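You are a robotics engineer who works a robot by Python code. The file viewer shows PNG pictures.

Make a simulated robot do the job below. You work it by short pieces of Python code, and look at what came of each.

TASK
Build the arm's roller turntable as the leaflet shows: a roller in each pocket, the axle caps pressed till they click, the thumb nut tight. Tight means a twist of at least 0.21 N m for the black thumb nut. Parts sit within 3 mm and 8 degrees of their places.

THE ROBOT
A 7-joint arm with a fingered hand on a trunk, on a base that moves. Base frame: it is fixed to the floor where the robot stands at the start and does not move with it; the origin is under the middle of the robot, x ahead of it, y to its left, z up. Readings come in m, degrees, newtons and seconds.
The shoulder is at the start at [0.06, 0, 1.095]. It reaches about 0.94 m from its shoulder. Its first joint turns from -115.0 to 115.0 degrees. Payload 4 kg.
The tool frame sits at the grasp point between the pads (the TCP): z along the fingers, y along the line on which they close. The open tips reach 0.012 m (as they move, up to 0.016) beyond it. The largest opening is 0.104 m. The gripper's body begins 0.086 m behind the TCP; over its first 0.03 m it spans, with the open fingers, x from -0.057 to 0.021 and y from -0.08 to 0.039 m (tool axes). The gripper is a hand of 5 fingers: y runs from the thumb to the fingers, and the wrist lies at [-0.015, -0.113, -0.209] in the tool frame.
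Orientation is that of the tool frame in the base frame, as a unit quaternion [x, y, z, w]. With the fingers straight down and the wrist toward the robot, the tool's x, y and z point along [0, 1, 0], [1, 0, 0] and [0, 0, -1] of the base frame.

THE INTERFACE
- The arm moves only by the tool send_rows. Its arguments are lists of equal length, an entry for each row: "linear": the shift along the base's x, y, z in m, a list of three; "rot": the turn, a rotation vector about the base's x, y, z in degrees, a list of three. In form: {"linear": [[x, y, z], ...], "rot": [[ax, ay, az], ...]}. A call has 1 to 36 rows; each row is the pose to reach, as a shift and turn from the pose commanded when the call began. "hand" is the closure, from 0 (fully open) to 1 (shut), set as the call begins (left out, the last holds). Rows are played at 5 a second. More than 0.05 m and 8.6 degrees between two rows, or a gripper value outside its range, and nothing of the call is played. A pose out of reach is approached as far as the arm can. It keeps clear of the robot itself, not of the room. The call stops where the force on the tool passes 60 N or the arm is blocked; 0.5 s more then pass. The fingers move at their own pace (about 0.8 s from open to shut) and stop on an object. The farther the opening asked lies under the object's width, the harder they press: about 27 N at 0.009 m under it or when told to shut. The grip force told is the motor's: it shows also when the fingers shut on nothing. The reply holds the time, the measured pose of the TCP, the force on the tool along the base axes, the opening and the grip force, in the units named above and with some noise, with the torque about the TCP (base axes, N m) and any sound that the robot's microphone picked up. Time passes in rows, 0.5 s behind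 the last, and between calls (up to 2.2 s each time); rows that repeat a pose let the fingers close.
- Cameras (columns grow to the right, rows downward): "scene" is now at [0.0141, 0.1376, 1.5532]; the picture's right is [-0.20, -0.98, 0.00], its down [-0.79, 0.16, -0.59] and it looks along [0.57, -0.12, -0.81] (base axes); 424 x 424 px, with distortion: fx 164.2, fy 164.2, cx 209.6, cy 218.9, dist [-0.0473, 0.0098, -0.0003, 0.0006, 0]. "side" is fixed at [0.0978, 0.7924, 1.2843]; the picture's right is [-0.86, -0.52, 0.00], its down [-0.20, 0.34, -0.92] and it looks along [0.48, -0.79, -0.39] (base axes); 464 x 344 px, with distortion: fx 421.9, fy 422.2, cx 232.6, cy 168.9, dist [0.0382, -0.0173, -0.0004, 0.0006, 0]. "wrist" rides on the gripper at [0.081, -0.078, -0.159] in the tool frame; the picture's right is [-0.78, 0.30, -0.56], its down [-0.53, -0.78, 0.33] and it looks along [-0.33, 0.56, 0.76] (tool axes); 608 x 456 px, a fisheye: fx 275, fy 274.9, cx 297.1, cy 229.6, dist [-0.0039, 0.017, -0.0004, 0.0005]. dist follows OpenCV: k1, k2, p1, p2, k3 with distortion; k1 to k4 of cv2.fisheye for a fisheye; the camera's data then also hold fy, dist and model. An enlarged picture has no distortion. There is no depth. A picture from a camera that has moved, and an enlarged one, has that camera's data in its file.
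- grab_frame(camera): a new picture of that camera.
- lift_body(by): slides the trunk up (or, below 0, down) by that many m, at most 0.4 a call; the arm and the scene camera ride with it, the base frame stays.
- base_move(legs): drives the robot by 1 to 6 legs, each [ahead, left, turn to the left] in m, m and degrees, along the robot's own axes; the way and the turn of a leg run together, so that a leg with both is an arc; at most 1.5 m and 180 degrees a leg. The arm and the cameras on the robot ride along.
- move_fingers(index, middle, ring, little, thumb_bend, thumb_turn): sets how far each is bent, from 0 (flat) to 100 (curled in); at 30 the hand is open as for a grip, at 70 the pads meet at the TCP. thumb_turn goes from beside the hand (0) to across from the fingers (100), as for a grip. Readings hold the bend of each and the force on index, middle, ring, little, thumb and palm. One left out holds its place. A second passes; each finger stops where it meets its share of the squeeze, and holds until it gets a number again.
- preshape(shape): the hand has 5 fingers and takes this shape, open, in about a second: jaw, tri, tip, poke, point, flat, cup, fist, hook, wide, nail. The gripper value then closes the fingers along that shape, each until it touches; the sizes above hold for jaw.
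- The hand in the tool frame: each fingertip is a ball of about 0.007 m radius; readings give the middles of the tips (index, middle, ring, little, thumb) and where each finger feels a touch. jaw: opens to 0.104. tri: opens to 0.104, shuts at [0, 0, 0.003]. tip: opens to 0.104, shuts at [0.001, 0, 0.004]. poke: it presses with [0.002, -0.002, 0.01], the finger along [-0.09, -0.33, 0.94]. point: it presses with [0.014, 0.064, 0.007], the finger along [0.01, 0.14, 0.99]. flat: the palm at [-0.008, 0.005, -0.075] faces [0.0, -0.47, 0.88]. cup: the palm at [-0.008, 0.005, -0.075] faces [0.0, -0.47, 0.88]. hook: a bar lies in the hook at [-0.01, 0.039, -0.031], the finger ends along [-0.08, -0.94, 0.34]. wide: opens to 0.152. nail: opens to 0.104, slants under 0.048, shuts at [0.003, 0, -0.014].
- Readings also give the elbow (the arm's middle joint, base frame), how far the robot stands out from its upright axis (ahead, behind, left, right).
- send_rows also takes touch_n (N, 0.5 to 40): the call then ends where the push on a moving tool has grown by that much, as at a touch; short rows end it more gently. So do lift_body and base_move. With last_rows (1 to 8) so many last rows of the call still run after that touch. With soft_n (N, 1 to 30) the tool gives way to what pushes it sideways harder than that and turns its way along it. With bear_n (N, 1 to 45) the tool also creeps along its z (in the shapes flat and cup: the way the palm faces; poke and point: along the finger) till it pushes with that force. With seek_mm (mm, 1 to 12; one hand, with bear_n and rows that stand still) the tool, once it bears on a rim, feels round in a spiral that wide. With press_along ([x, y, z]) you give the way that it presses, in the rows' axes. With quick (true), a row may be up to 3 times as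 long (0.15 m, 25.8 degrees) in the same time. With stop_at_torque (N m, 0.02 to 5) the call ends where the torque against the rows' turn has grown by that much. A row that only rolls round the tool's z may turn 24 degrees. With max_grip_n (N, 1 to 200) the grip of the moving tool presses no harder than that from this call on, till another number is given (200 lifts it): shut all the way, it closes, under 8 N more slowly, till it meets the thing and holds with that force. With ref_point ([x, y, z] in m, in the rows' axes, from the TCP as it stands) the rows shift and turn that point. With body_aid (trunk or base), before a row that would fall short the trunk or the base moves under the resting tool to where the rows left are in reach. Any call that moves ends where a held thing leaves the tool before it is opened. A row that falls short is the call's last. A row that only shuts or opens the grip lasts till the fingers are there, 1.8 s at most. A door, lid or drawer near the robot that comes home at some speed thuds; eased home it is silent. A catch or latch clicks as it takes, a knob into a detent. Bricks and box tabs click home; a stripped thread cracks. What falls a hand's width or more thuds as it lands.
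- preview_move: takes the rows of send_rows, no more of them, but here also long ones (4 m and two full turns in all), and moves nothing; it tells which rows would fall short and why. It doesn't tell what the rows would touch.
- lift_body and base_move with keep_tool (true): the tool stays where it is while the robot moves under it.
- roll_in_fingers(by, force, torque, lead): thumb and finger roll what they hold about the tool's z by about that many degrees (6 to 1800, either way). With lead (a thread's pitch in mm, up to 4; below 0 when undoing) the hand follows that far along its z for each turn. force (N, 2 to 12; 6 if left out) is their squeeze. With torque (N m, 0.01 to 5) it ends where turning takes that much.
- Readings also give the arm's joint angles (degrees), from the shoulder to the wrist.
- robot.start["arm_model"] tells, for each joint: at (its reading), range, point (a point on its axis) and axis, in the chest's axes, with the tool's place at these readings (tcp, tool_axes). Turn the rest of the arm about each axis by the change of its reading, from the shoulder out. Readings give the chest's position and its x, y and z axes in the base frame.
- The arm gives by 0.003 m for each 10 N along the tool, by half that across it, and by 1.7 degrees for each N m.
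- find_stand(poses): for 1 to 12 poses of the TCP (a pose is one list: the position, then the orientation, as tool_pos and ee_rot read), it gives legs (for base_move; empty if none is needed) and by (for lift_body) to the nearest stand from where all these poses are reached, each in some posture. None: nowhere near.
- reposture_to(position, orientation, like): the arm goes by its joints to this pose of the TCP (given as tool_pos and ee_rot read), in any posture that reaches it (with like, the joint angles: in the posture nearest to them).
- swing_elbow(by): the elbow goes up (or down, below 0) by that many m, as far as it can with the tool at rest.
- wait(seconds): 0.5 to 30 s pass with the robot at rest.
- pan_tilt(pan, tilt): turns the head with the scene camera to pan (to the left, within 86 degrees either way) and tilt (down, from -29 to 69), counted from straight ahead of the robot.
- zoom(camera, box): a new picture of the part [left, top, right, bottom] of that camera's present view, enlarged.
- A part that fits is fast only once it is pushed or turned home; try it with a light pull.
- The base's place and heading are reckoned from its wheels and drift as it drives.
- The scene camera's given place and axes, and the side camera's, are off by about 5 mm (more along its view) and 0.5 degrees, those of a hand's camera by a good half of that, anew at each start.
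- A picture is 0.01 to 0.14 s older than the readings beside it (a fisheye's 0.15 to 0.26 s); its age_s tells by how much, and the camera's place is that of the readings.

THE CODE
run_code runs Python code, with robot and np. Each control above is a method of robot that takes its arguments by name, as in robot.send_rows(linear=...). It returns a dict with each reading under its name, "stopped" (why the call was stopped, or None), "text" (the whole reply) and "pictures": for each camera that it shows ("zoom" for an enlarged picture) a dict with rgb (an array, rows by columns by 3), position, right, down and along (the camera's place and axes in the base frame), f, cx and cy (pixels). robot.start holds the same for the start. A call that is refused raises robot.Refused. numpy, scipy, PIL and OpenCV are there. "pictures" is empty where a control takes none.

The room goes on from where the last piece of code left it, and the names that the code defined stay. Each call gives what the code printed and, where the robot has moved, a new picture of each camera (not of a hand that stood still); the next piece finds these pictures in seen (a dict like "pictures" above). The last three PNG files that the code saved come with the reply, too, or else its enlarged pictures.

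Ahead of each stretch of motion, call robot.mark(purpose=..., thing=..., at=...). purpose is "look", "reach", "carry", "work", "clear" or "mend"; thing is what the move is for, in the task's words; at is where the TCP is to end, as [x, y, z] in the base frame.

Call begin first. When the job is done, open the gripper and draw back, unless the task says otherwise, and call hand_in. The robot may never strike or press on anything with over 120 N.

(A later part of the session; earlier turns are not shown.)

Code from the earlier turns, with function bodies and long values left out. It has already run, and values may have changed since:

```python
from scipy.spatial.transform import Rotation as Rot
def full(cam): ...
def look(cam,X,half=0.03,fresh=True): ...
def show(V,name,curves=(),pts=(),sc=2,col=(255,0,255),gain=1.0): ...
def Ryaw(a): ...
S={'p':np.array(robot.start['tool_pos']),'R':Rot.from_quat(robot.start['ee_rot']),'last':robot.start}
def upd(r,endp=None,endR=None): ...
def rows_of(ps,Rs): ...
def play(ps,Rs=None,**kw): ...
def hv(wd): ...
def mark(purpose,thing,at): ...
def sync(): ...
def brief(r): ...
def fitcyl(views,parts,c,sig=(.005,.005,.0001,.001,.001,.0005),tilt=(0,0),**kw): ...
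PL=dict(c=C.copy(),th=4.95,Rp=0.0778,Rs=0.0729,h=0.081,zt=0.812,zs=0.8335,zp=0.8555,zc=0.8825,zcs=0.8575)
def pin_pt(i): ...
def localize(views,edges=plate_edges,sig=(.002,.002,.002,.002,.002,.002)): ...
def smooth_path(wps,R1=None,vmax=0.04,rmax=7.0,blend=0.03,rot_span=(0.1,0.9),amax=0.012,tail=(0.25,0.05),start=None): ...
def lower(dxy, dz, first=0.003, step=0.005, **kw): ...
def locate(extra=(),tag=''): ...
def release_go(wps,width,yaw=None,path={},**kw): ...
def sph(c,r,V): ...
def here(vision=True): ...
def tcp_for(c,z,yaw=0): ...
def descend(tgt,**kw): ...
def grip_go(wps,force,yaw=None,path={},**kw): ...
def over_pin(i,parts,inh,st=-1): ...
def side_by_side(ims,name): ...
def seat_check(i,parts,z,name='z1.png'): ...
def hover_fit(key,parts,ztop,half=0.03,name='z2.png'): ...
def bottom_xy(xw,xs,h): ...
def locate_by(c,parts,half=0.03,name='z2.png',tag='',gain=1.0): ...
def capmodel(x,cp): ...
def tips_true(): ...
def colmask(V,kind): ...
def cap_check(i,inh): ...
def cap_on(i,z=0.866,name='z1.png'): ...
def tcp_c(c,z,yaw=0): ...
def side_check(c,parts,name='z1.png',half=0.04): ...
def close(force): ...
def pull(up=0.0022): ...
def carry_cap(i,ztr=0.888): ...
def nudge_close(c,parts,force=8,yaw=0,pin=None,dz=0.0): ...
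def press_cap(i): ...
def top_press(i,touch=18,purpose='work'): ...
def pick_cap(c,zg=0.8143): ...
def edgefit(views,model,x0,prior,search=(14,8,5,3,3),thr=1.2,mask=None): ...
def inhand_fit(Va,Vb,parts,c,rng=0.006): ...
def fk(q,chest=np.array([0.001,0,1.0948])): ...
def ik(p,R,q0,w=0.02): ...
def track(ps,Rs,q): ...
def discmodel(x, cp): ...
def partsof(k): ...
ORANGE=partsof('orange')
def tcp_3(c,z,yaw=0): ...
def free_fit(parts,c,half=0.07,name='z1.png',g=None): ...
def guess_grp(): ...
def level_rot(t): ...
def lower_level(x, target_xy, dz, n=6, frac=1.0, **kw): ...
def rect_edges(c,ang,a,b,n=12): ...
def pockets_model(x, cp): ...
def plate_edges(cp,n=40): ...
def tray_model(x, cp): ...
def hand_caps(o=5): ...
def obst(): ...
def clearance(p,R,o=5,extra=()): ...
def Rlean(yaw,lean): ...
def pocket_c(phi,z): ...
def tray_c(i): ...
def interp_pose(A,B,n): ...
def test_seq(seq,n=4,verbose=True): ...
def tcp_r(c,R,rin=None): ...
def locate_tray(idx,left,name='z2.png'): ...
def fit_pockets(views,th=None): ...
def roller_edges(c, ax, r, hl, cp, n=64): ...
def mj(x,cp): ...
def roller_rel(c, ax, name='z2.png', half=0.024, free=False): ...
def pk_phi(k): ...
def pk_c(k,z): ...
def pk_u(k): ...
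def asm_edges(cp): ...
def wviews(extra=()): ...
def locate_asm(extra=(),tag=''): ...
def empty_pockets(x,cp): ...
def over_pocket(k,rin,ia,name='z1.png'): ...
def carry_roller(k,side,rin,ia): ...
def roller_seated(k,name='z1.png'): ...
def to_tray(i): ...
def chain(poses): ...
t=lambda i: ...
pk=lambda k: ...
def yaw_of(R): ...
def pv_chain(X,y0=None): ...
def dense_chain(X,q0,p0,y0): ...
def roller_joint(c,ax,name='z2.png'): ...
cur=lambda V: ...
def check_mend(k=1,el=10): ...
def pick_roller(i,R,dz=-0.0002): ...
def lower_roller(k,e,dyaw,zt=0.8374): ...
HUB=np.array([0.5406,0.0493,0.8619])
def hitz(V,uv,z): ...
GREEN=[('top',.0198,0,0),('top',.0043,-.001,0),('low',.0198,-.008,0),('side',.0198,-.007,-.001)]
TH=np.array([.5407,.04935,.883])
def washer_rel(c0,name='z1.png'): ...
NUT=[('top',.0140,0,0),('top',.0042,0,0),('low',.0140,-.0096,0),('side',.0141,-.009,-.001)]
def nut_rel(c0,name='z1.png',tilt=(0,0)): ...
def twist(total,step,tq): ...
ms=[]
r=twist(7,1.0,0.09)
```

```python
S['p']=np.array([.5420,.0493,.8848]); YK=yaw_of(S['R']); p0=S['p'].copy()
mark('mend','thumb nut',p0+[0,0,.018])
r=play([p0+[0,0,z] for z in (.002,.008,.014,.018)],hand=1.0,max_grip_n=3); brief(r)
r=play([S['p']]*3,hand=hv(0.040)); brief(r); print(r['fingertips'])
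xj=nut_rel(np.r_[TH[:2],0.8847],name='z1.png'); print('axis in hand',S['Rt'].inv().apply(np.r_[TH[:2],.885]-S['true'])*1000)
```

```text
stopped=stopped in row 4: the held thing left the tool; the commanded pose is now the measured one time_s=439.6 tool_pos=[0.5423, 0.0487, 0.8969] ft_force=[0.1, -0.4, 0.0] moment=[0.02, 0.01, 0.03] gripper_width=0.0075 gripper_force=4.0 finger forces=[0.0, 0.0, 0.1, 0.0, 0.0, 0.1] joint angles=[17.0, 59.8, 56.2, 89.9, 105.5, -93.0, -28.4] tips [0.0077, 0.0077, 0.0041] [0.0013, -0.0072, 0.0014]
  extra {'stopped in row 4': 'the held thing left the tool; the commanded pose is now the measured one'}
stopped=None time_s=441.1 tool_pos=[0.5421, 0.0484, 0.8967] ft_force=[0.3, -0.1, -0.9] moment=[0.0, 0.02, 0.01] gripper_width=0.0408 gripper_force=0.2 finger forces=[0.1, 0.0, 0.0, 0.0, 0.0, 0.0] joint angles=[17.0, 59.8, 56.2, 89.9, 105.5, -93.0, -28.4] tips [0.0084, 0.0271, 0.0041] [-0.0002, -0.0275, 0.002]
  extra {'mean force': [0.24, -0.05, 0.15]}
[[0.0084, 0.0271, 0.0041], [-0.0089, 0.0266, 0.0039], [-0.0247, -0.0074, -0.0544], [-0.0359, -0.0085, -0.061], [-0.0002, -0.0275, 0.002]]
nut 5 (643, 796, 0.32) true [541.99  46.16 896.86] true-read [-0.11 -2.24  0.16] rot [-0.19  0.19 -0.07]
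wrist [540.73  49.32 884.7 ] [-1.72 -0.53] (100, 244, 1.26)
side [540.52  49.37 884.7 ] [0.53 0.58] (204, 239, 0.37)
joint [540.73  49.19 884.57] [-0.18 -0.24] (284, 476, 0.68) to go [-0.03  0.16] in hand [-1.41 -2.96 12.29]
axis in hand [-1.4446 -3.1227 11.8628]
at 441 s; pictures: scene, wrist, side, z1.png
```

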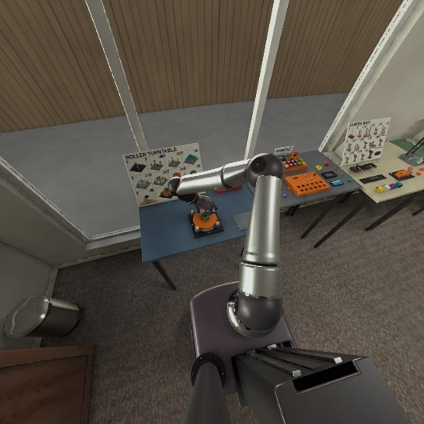

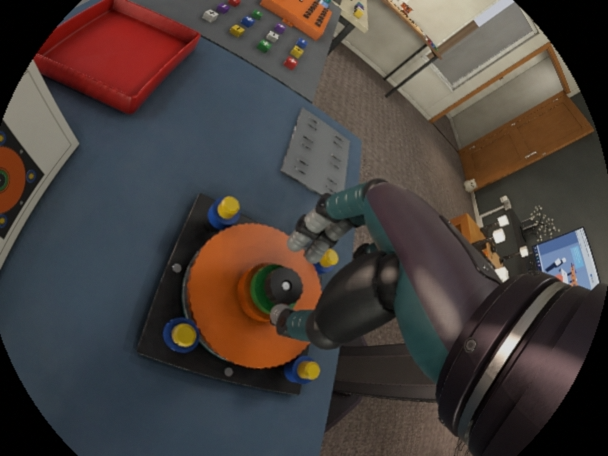

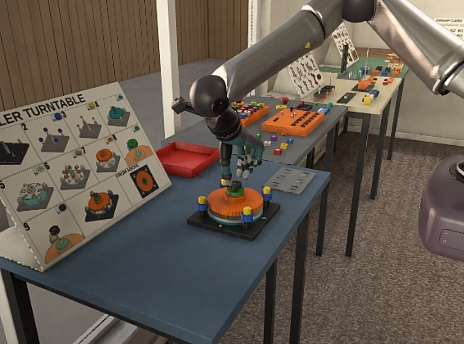

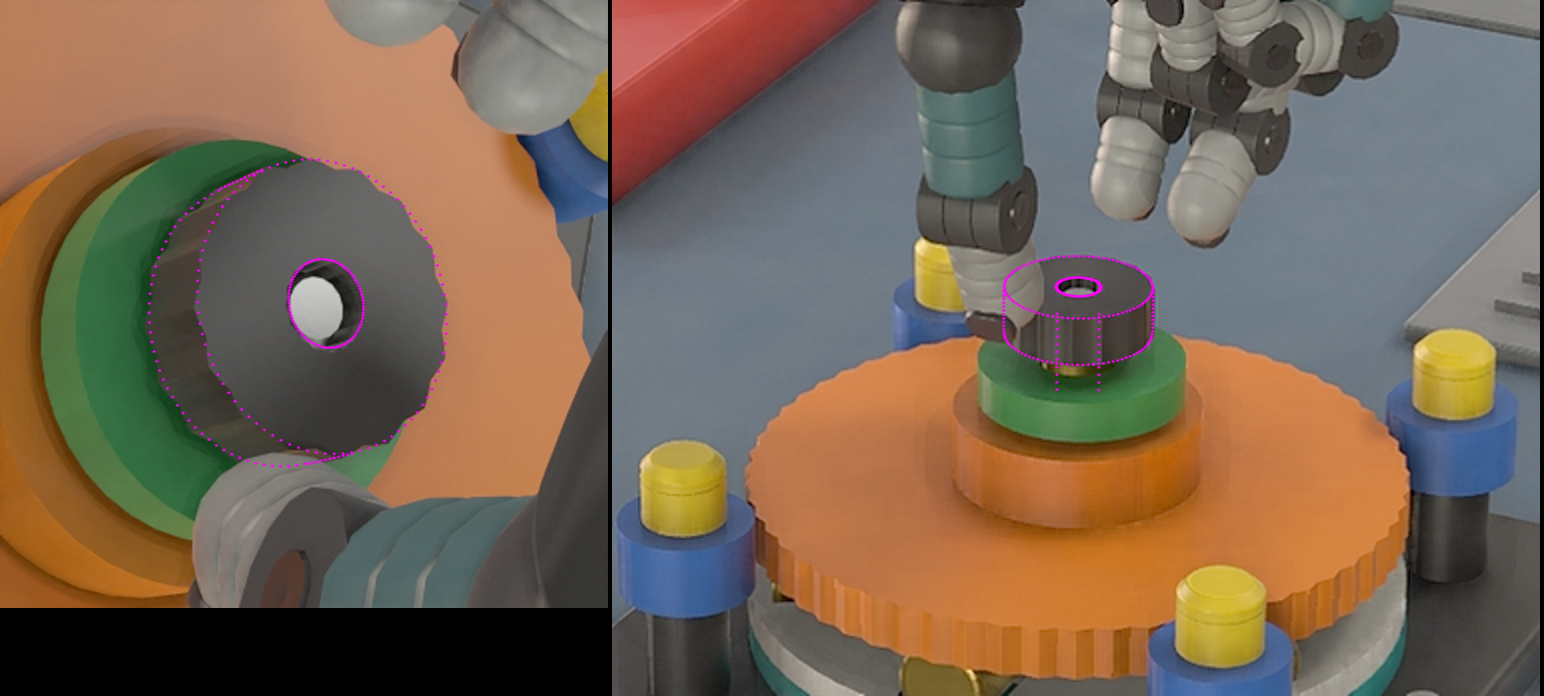

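```python
S['R']=Ryaw(yaw_of(S['Rm'])); YK=yaw_of(S['R']); S['p']=S['true'].copy(); p0=S['p'].copy(); PIN_K=np.array([-.0012,-.0007,0])
tgt=np.r_[(TH-Ryaw(YK).apply(PIN_K))[:2],0.8832]; d=tgt-p0; print(d*1000)
mark('mend','thumb nut',tgt)
fs=(.12,.35,.62,.85,.97,1,1)
r=play([p0+np.r_[d[:2]*min(1,f*3),d[2]*f] for f in fs],touch_n=3.5); brief(r)
xj=nut_rel(np.r_[TH[:2],0.8847],name='z2.png'); ih=S['Rt'].inv().apply(np.r_[TH[:2],.8847]-S['true']); print('axis in hand',ih*1000)
Vpre=(S['Va'],S['Vb'])
if r['stopped'] is None and np.linalg.norm((ih-PIN_K)[:2])<0.0016 and -0.0028<ih[2]<-0.0003:
    mark('work','thumb nut',S['p']); r=play([S['p']]*4,hand=1.0,max_grip_n=24); brief(r); print(r['fingertips'])
    xj=nut_rel(np.r_[TH[:2],0.8847]); print('axis in hand',S['Rt'].inv().apply(np.r_[TH[:2],.8847]-S['true'])*1000)
```

```text
[ -0.1167   2.4365 -13.6637]
stopped=None time_s=442.7 tool_pos=[0.5428, 0.0487, 0.8831] ft_force=[0.2, 0.4, 0.8] moment=[-0.01, -0.01, 0.02] gripper_width=0.0407 gripper_force=0.1 finger forces=[0.1, 0.0, 0.1, 0.0, 0.0, 0.0] joint angles=[16.2, 61.4, 55.2, 89.6, 104.6, -92.2, -27.4] tips [0.0084, 0.0271, 0.0041] [-0.0002, -0.0275, 0.002]
nut 5 (660, 818, 0.34) true [541.95  48.67 883.19] true-read [-0.85 -0.03  0.09] rot [-0.19  0.16 -0.07]
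wrist [540.69  49.34 884.7 ] [-0.58 -1.32] (102, 245, 1.39)
side [540.55  49.31 884.7 ] [0.45 0.86] (197, 236, 0.36)
joint [540.68  49.34 884.68] [-0.43 -0.66] (284, 485, 0.77) to go [0.02 0.01] in hand [-1.3  -0.61 -1.49]
axis in hand [-1.2776 -0.625  -1.514 ]
stopped=None time_s=444.8 tool_pos=[0.5422, 0.0507, 0.8814] ft_force=[1.4, 0.5, 0.2] moment=[0.01, -0.02, 0.01] gripper_width=0.0187 gripper_force=16.9 finger forces=[6.6, 7.9, 0.1, 0.0, 15.1, 0.1] joint angles=[16.1, 61.4, 55.2, 89.6, 104.7, -92.2, -27.4] tips [0.0103, 0.0152, 0.0033] [0.0007, -0.0192, 0.0037]
  extra {'mean force': [0.18, -0.13, 0.19], 'touch': [[0.0078, 0.0121, 0.0039], [-0.0067, 0.0119, 0.0029], None, None, [0.0007, -0.014, 0.0025]]}
[[0.0103, 0.0152, 0.0033], [-0.0088, 0.016, 0.0039], [-0.0251, -0.007, -0.0634], [-0.0365, -0.0067, -0.0686], [0.0007, -0.0192, 0.0037]]
nut 5 (657, 831, 0.32) true [542.73  49.33 882.8 ] true-read [ 0.53 -1.37  1.4 ] rot [-0.16  0.14  0.02]
wrist [540.85  49.26 884.7 ] [-0.46  0.17] (83, 231, 1.46)
side [540.47  49.38 884.7 ] [-0.09 -0.01] (182, 228, 0.35)
joint [540.74  49.16 884.52] [-0.32  0.17] (268, 460, 0.73) to go [-0.04  0.19] in hand [-1.98  0.26 -1.72]
axis in hand [-2.0209  0.0724 -1.8989]
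at 445 s; pictures: scene, wrist, side, z2.png, z1.png
```

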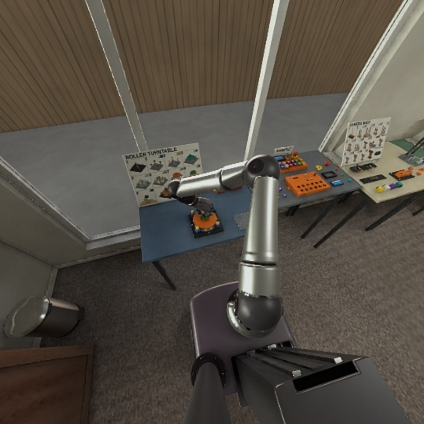

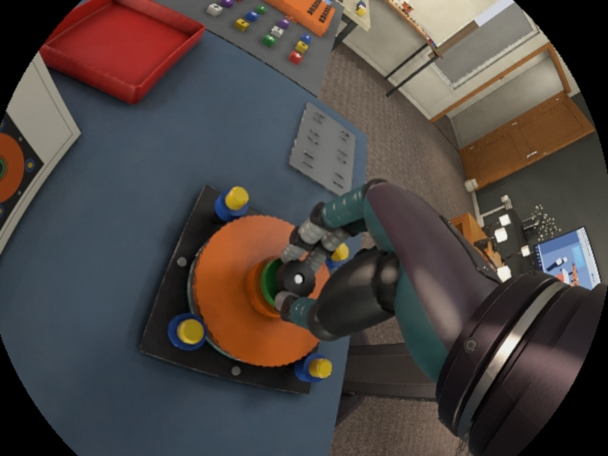

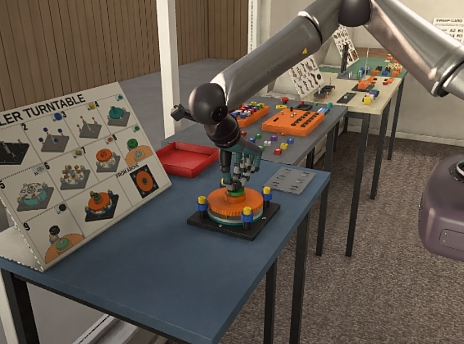

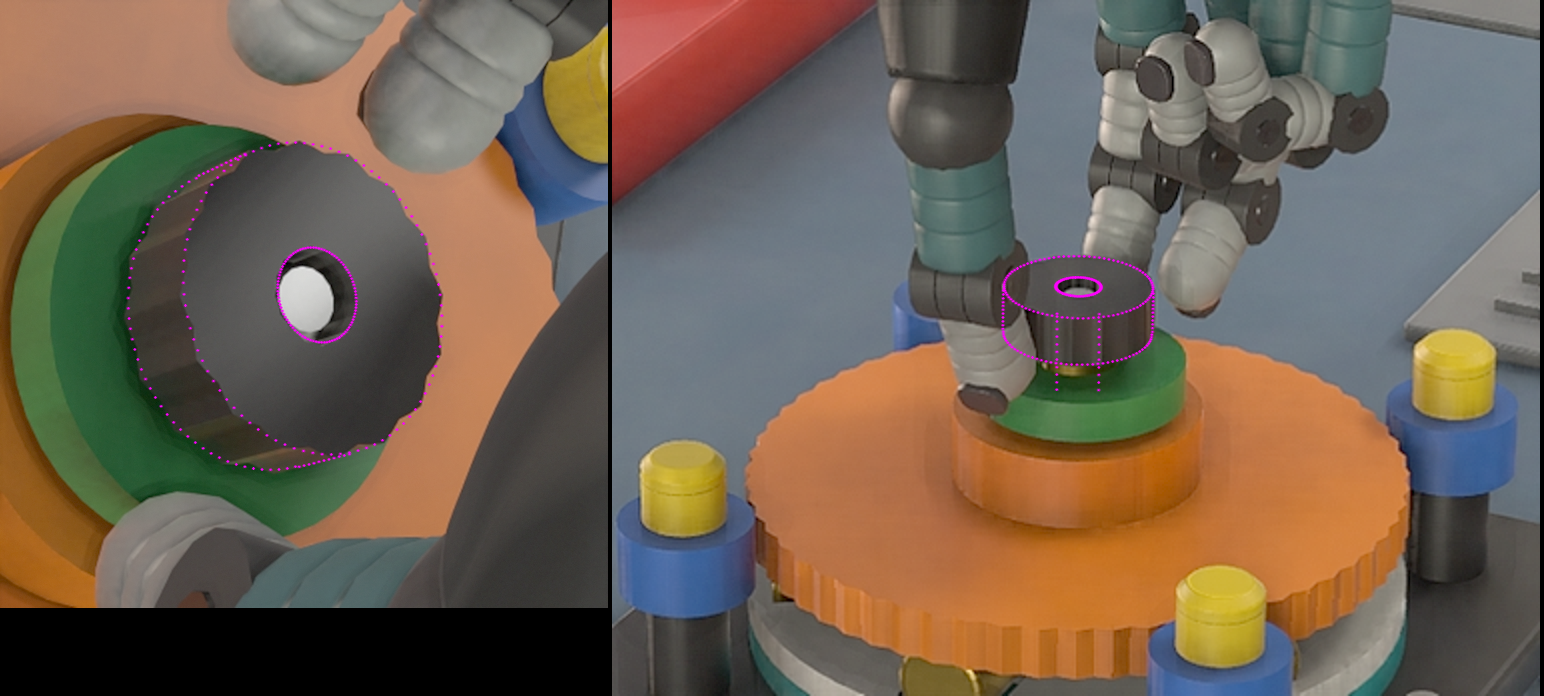

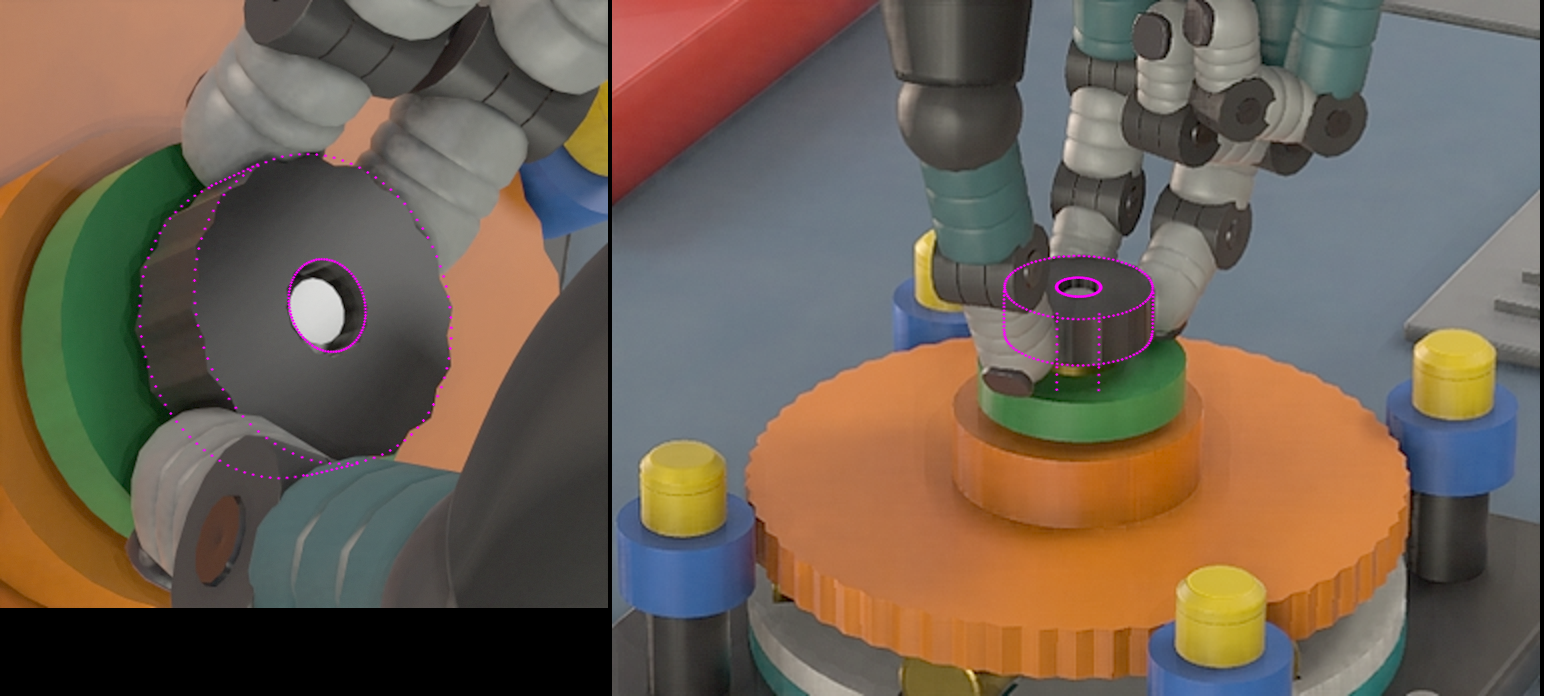

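```python
ref=np.r_[(TH-S['true'])[:2],0]; Vg=(S['Va'],S['Vb']); y_start=yaw_of(S['Rm'])
mark('work','thumb nut',S['true']); angs=[0,0]+[0.8*(i+1) for i in range(20)]
r=robot.send_rows(linear=[[0.,0.,0.]]*len(angs),rot=[[0.,0.,-float(a)] for a in angs],ref_point=[float(x) for x in ref],stop_at_torque=0.26,hand=1.0,max_grip_n=24)
upd(r); S['R']=Ryaw(yaw_of(Rot.from_quat(r['ee_rot']))); brief(r); print('turned',yaw_of(S['R'])-y_start,r['fingertips'])
xj=nut_rel(np.r_[TH[:2],0.8847]); print('axis in hand',S['Rt'].inv().apply(np.r_[TH[:2],.8847]-S['true'])*1000)
```

```text
stopped=stopped in row 18: the torque grew by the amount asked; the commanded pose is now the measured one time_s=450.6 tool_pos=[0.5441, 0.0511, 0.8816] ft_force=[2.4, 1.2, -0.1] moment=[-0.01, -0.03, 0.25] gripper_width=0.0159 gripper_force=23.9 finger forces=[12.6, 11.9, 0.1, 0.0, 24.3, 0.0] joint angles=[14.9, 62.8, 54.5, 84.8, 109.6, -95.6, -21.0] tips [0.0073, 0.0134, 0.0043] [-0.0013, -0.0182, 0.0031]
  extra {'touch': [[0.0059, 0.0107, 0.0037], [-0.0075, 0.0119, 0.0037], None, None, [-0.001, -0.0138, 0.0032]], 'stopped in row 18': 'the torque grew by the amount asked; the commanded pose is now the measured one'}
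turned -10.908225169998744 [[0.0073, 0.0134, 0.0043], [-0.0088, 0.016, 0.0039], [-0.0247, -0.0048, -0.0651], [-0.0372, -0.0062, -0.0702], [-0.0013, -0.0182, 0.0031]]
nut 4 (550, 710, 0.34) true [543.56  48.33 883.06] true-read [-0.54 -2.77  1.46] rot [-0.05  0.26 -0.33]
wrist [540.6   49.51 884.7 ] [-1.44  1.75] (82, 220, 1.66)
side [540.44  49.41 884.7 ] [ 0.08 -0.06] (190, 228, 0.32)
joint [540.6   49.37 884.64] [-0.45 -0.38] (271, 451, 0.7) to go [ 0.1  -0.02] in hand [-3.11 -0.31 -1.6 ]
axis in hand [-3.007  -0.3075 -1.6603]
at 451 s; pictures: scene, wrist, side, z1.png
```

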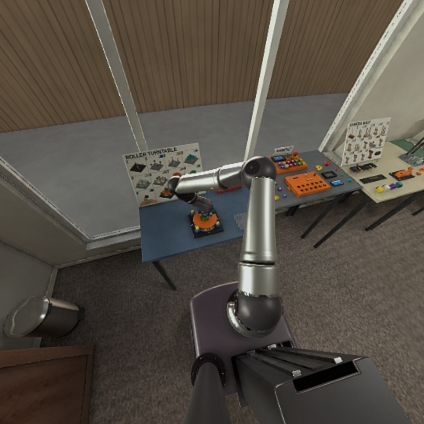

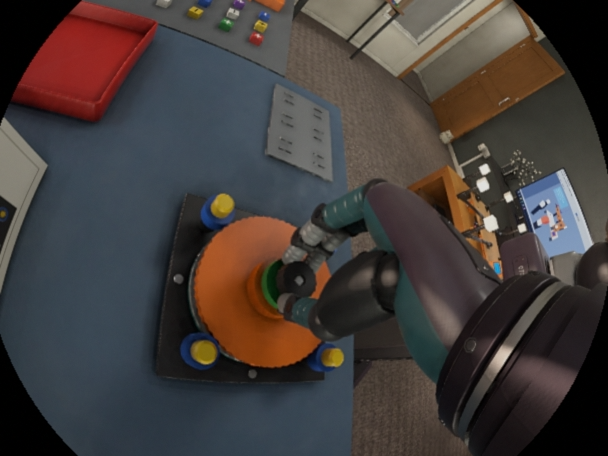

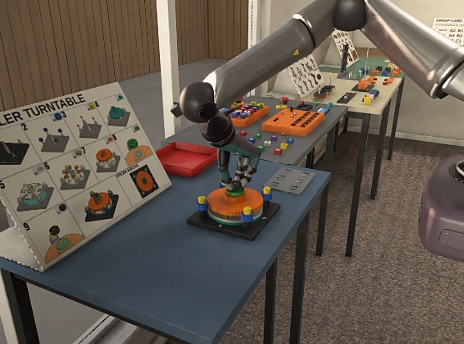

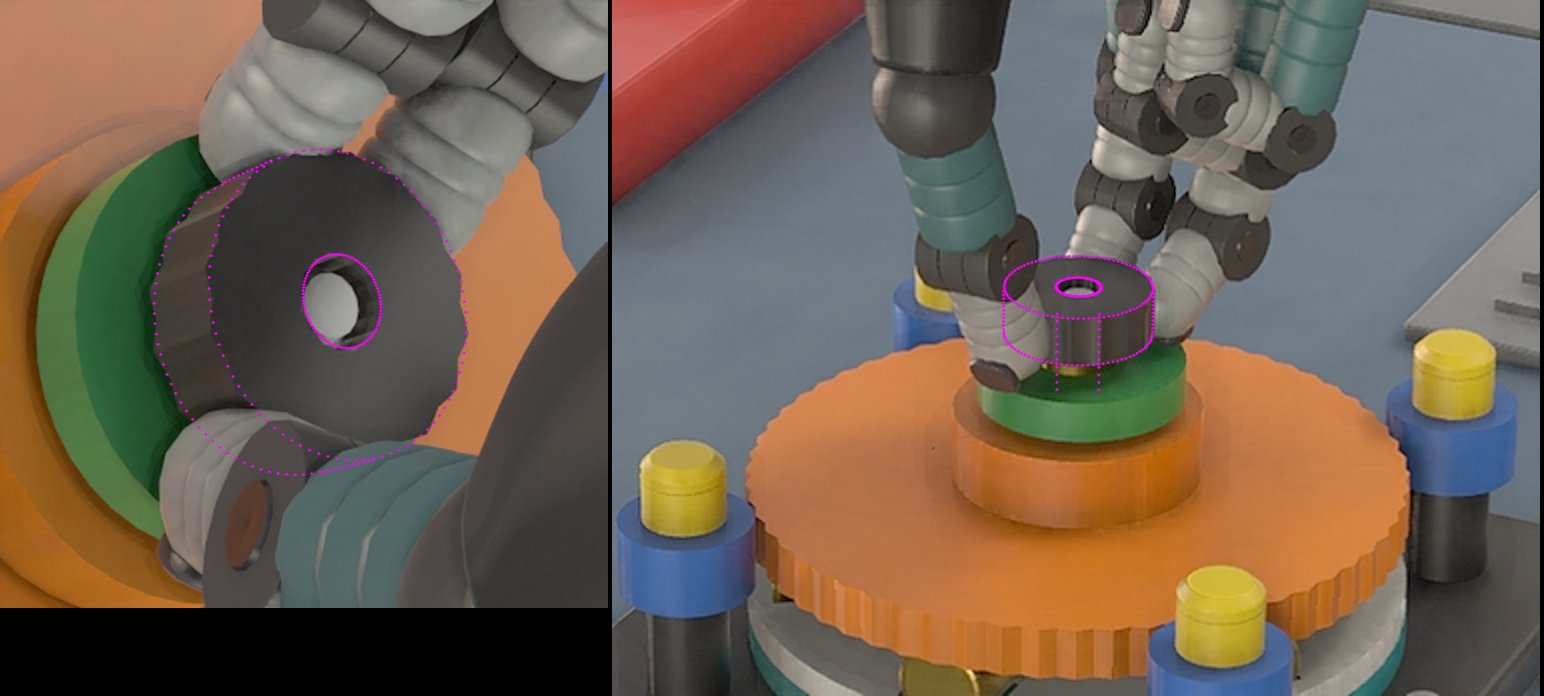

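```python
Vafter=(S['Va'],S['Vb'])
S['p']=S['true'].copy(); p0=S['p'].copy(); end=np.array([0.47,-0.03,1.0])
wps=[p0+[0,0,0.06],end]; ps,Rs=smooth_path(wps,Ryaw(-75),vmax=0.03,amax=0.009,blend=0.03,tail=(.3,.05),rot_span=(0.25,0.95))
ps=[p0]*3+ps; Rs=[S['R']]*3+Rs
pv=robot.preview_move(**rows_of(ps,Rs))['text']; print(pv); assert pv.startswith('every')
mark('clear','thumb nut',end)
r=play(ps,Rs,hand=0.25); brief(r)
Vb=look('side',np.r_[PL['c'],.84],0.075)
xs,q=fitcyl([Vb],ORANGE,np.r_[HUB[:2],.860],sig=(.0004,.0004,.002,.03,.03,.000001),search=(8,5,3,3)); print('platter',(xs[:3]*1000).round(2),np.degrees(xs[3:5]).round(2),q)
Vn=look('side',np.r_[PL['c'],.872],0.02)
xg,q=fitcyl([Vn],GREEN[:1]+GREEN[2:],np.r_[TH[:2],.870],sig=(.0005,.0005,.002,.03,.03,.0001),search=(8,5,3,3)); print('washer',(xg[:3]*1000).round(2),np.degrees(xg[3:5]).round(2),q)
xn,q=fitcyl([Vn],NUT,np.r_[TH[:2],.8847],sig=(.0003,.0003,.002,.03,.03,.0001),search=(8,5,3,3)); print('nut',(xn[:3]*1000).round(2),np.degrees(xn[3:5]).round(2),q)
show(Vb,'z1.png',sc=2,gain=1.2)
side_by_side([show(v,None,sc=1,gain=2) for v in (Vpre[1],Vafter[1],Vn)],'z2.png')
sync(); full('wrist'); show(look('wrist',np.r_[PL['c'],.84],0.11,fresh=False),'z3.png',sc=1,gain=1.2)
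```

```text
every row is in reach
fingertips at the last pose, as now bent (base frame): [[0.481, -0.04, 0.995], [0.465, -0.046, 0.995], [0.443, -0.03, 1.064], [0.431, -0.033, 1.069], [0.463, -0.01, 0.996]]
stopped=None time_s=454.7 tool_pos=[0.4692, -0.0283, 0.9992] ft_force=[-0.6, 0.3, -0.1] moment=[-0.02, 0.0, -0.03] gripper_width=0.0762 gripper_force=0.2 finger forces=[0.1, 0.1, 0.0, 0.0, 0.0, 0.0] joint angles=[44.6, 37.7, 72.9, 113.2, 107.3, -83.6, -47.6] tips [0.0096, 0.0468, 0.0047] [-0.0007, -0.0477, 0.0038]
platter [540.74  49.43 859.65] [-0.04 -0.04] (266, 357, 0.49)
washer [540.06  48.97 869.79] [-0.08 -0.05] (133, 151, 0.11)
nut [540.56  49.31 884.7 ] [0.19 0.06] (227, 247, 0.26)
at 455 s; pictures: scene, wrist, side, z1.png, z2.png, z3.png
```

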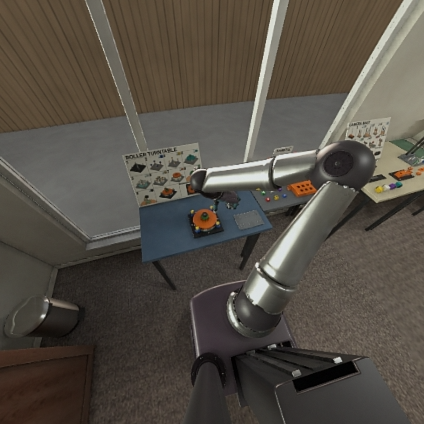

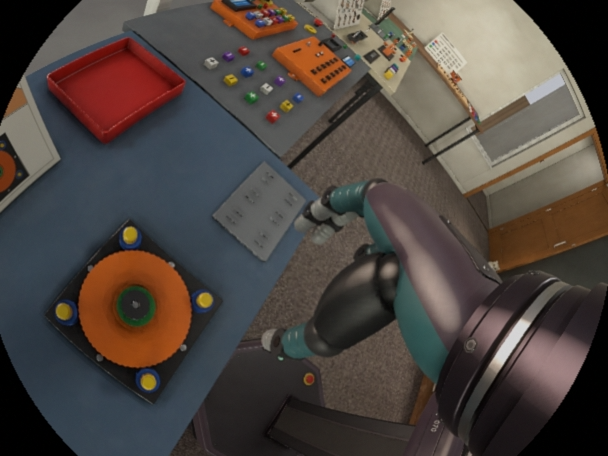

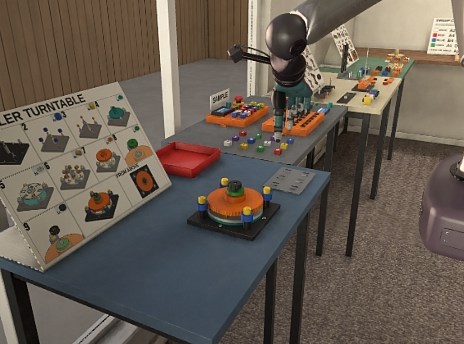

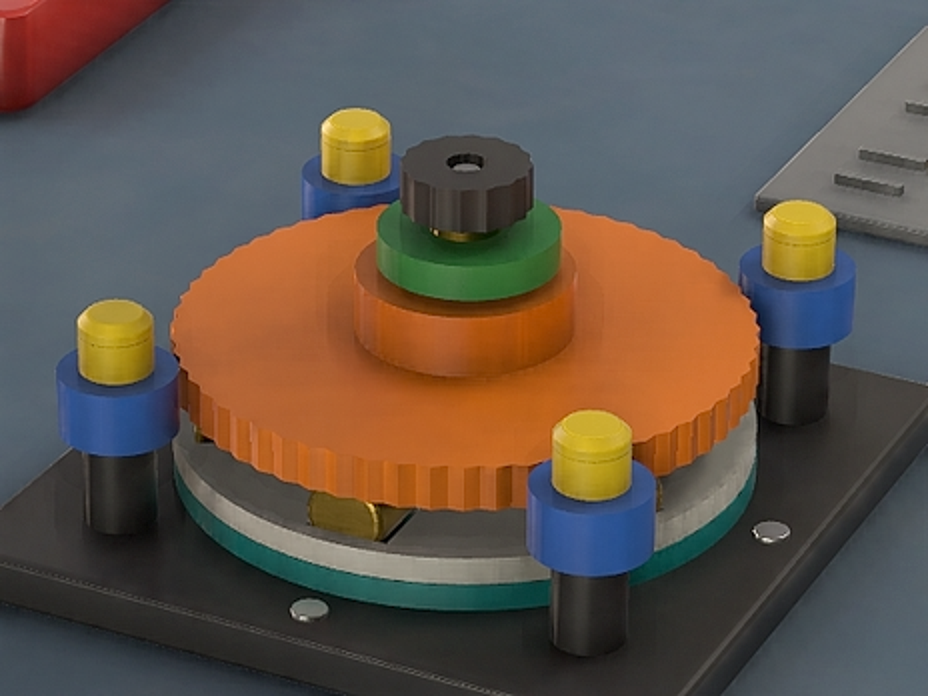

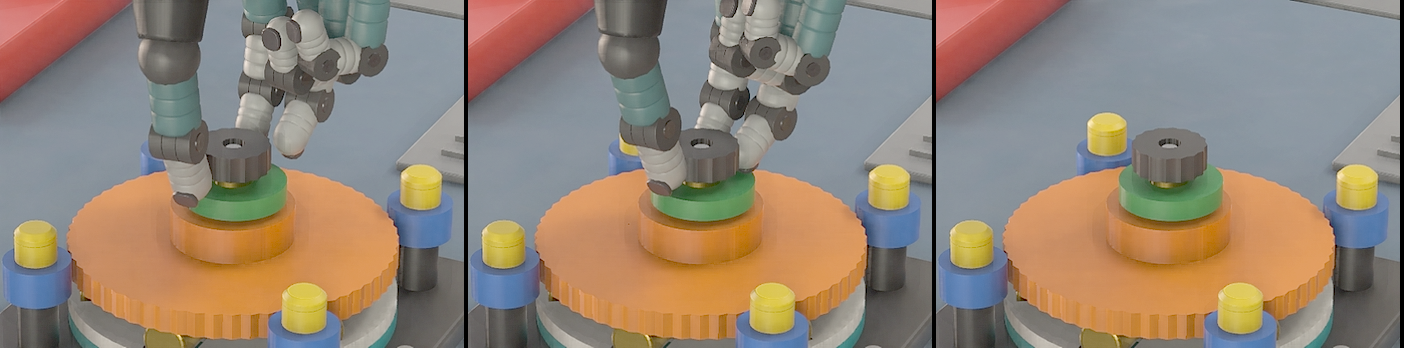

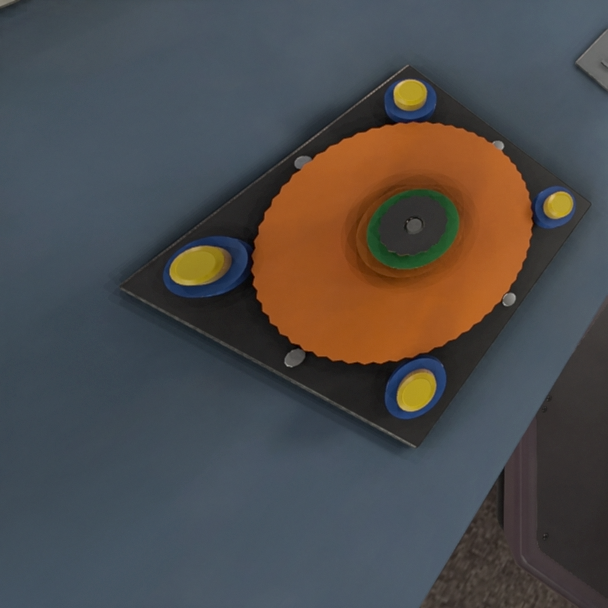

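Request:
hand_in()

```text
Handed in.
```

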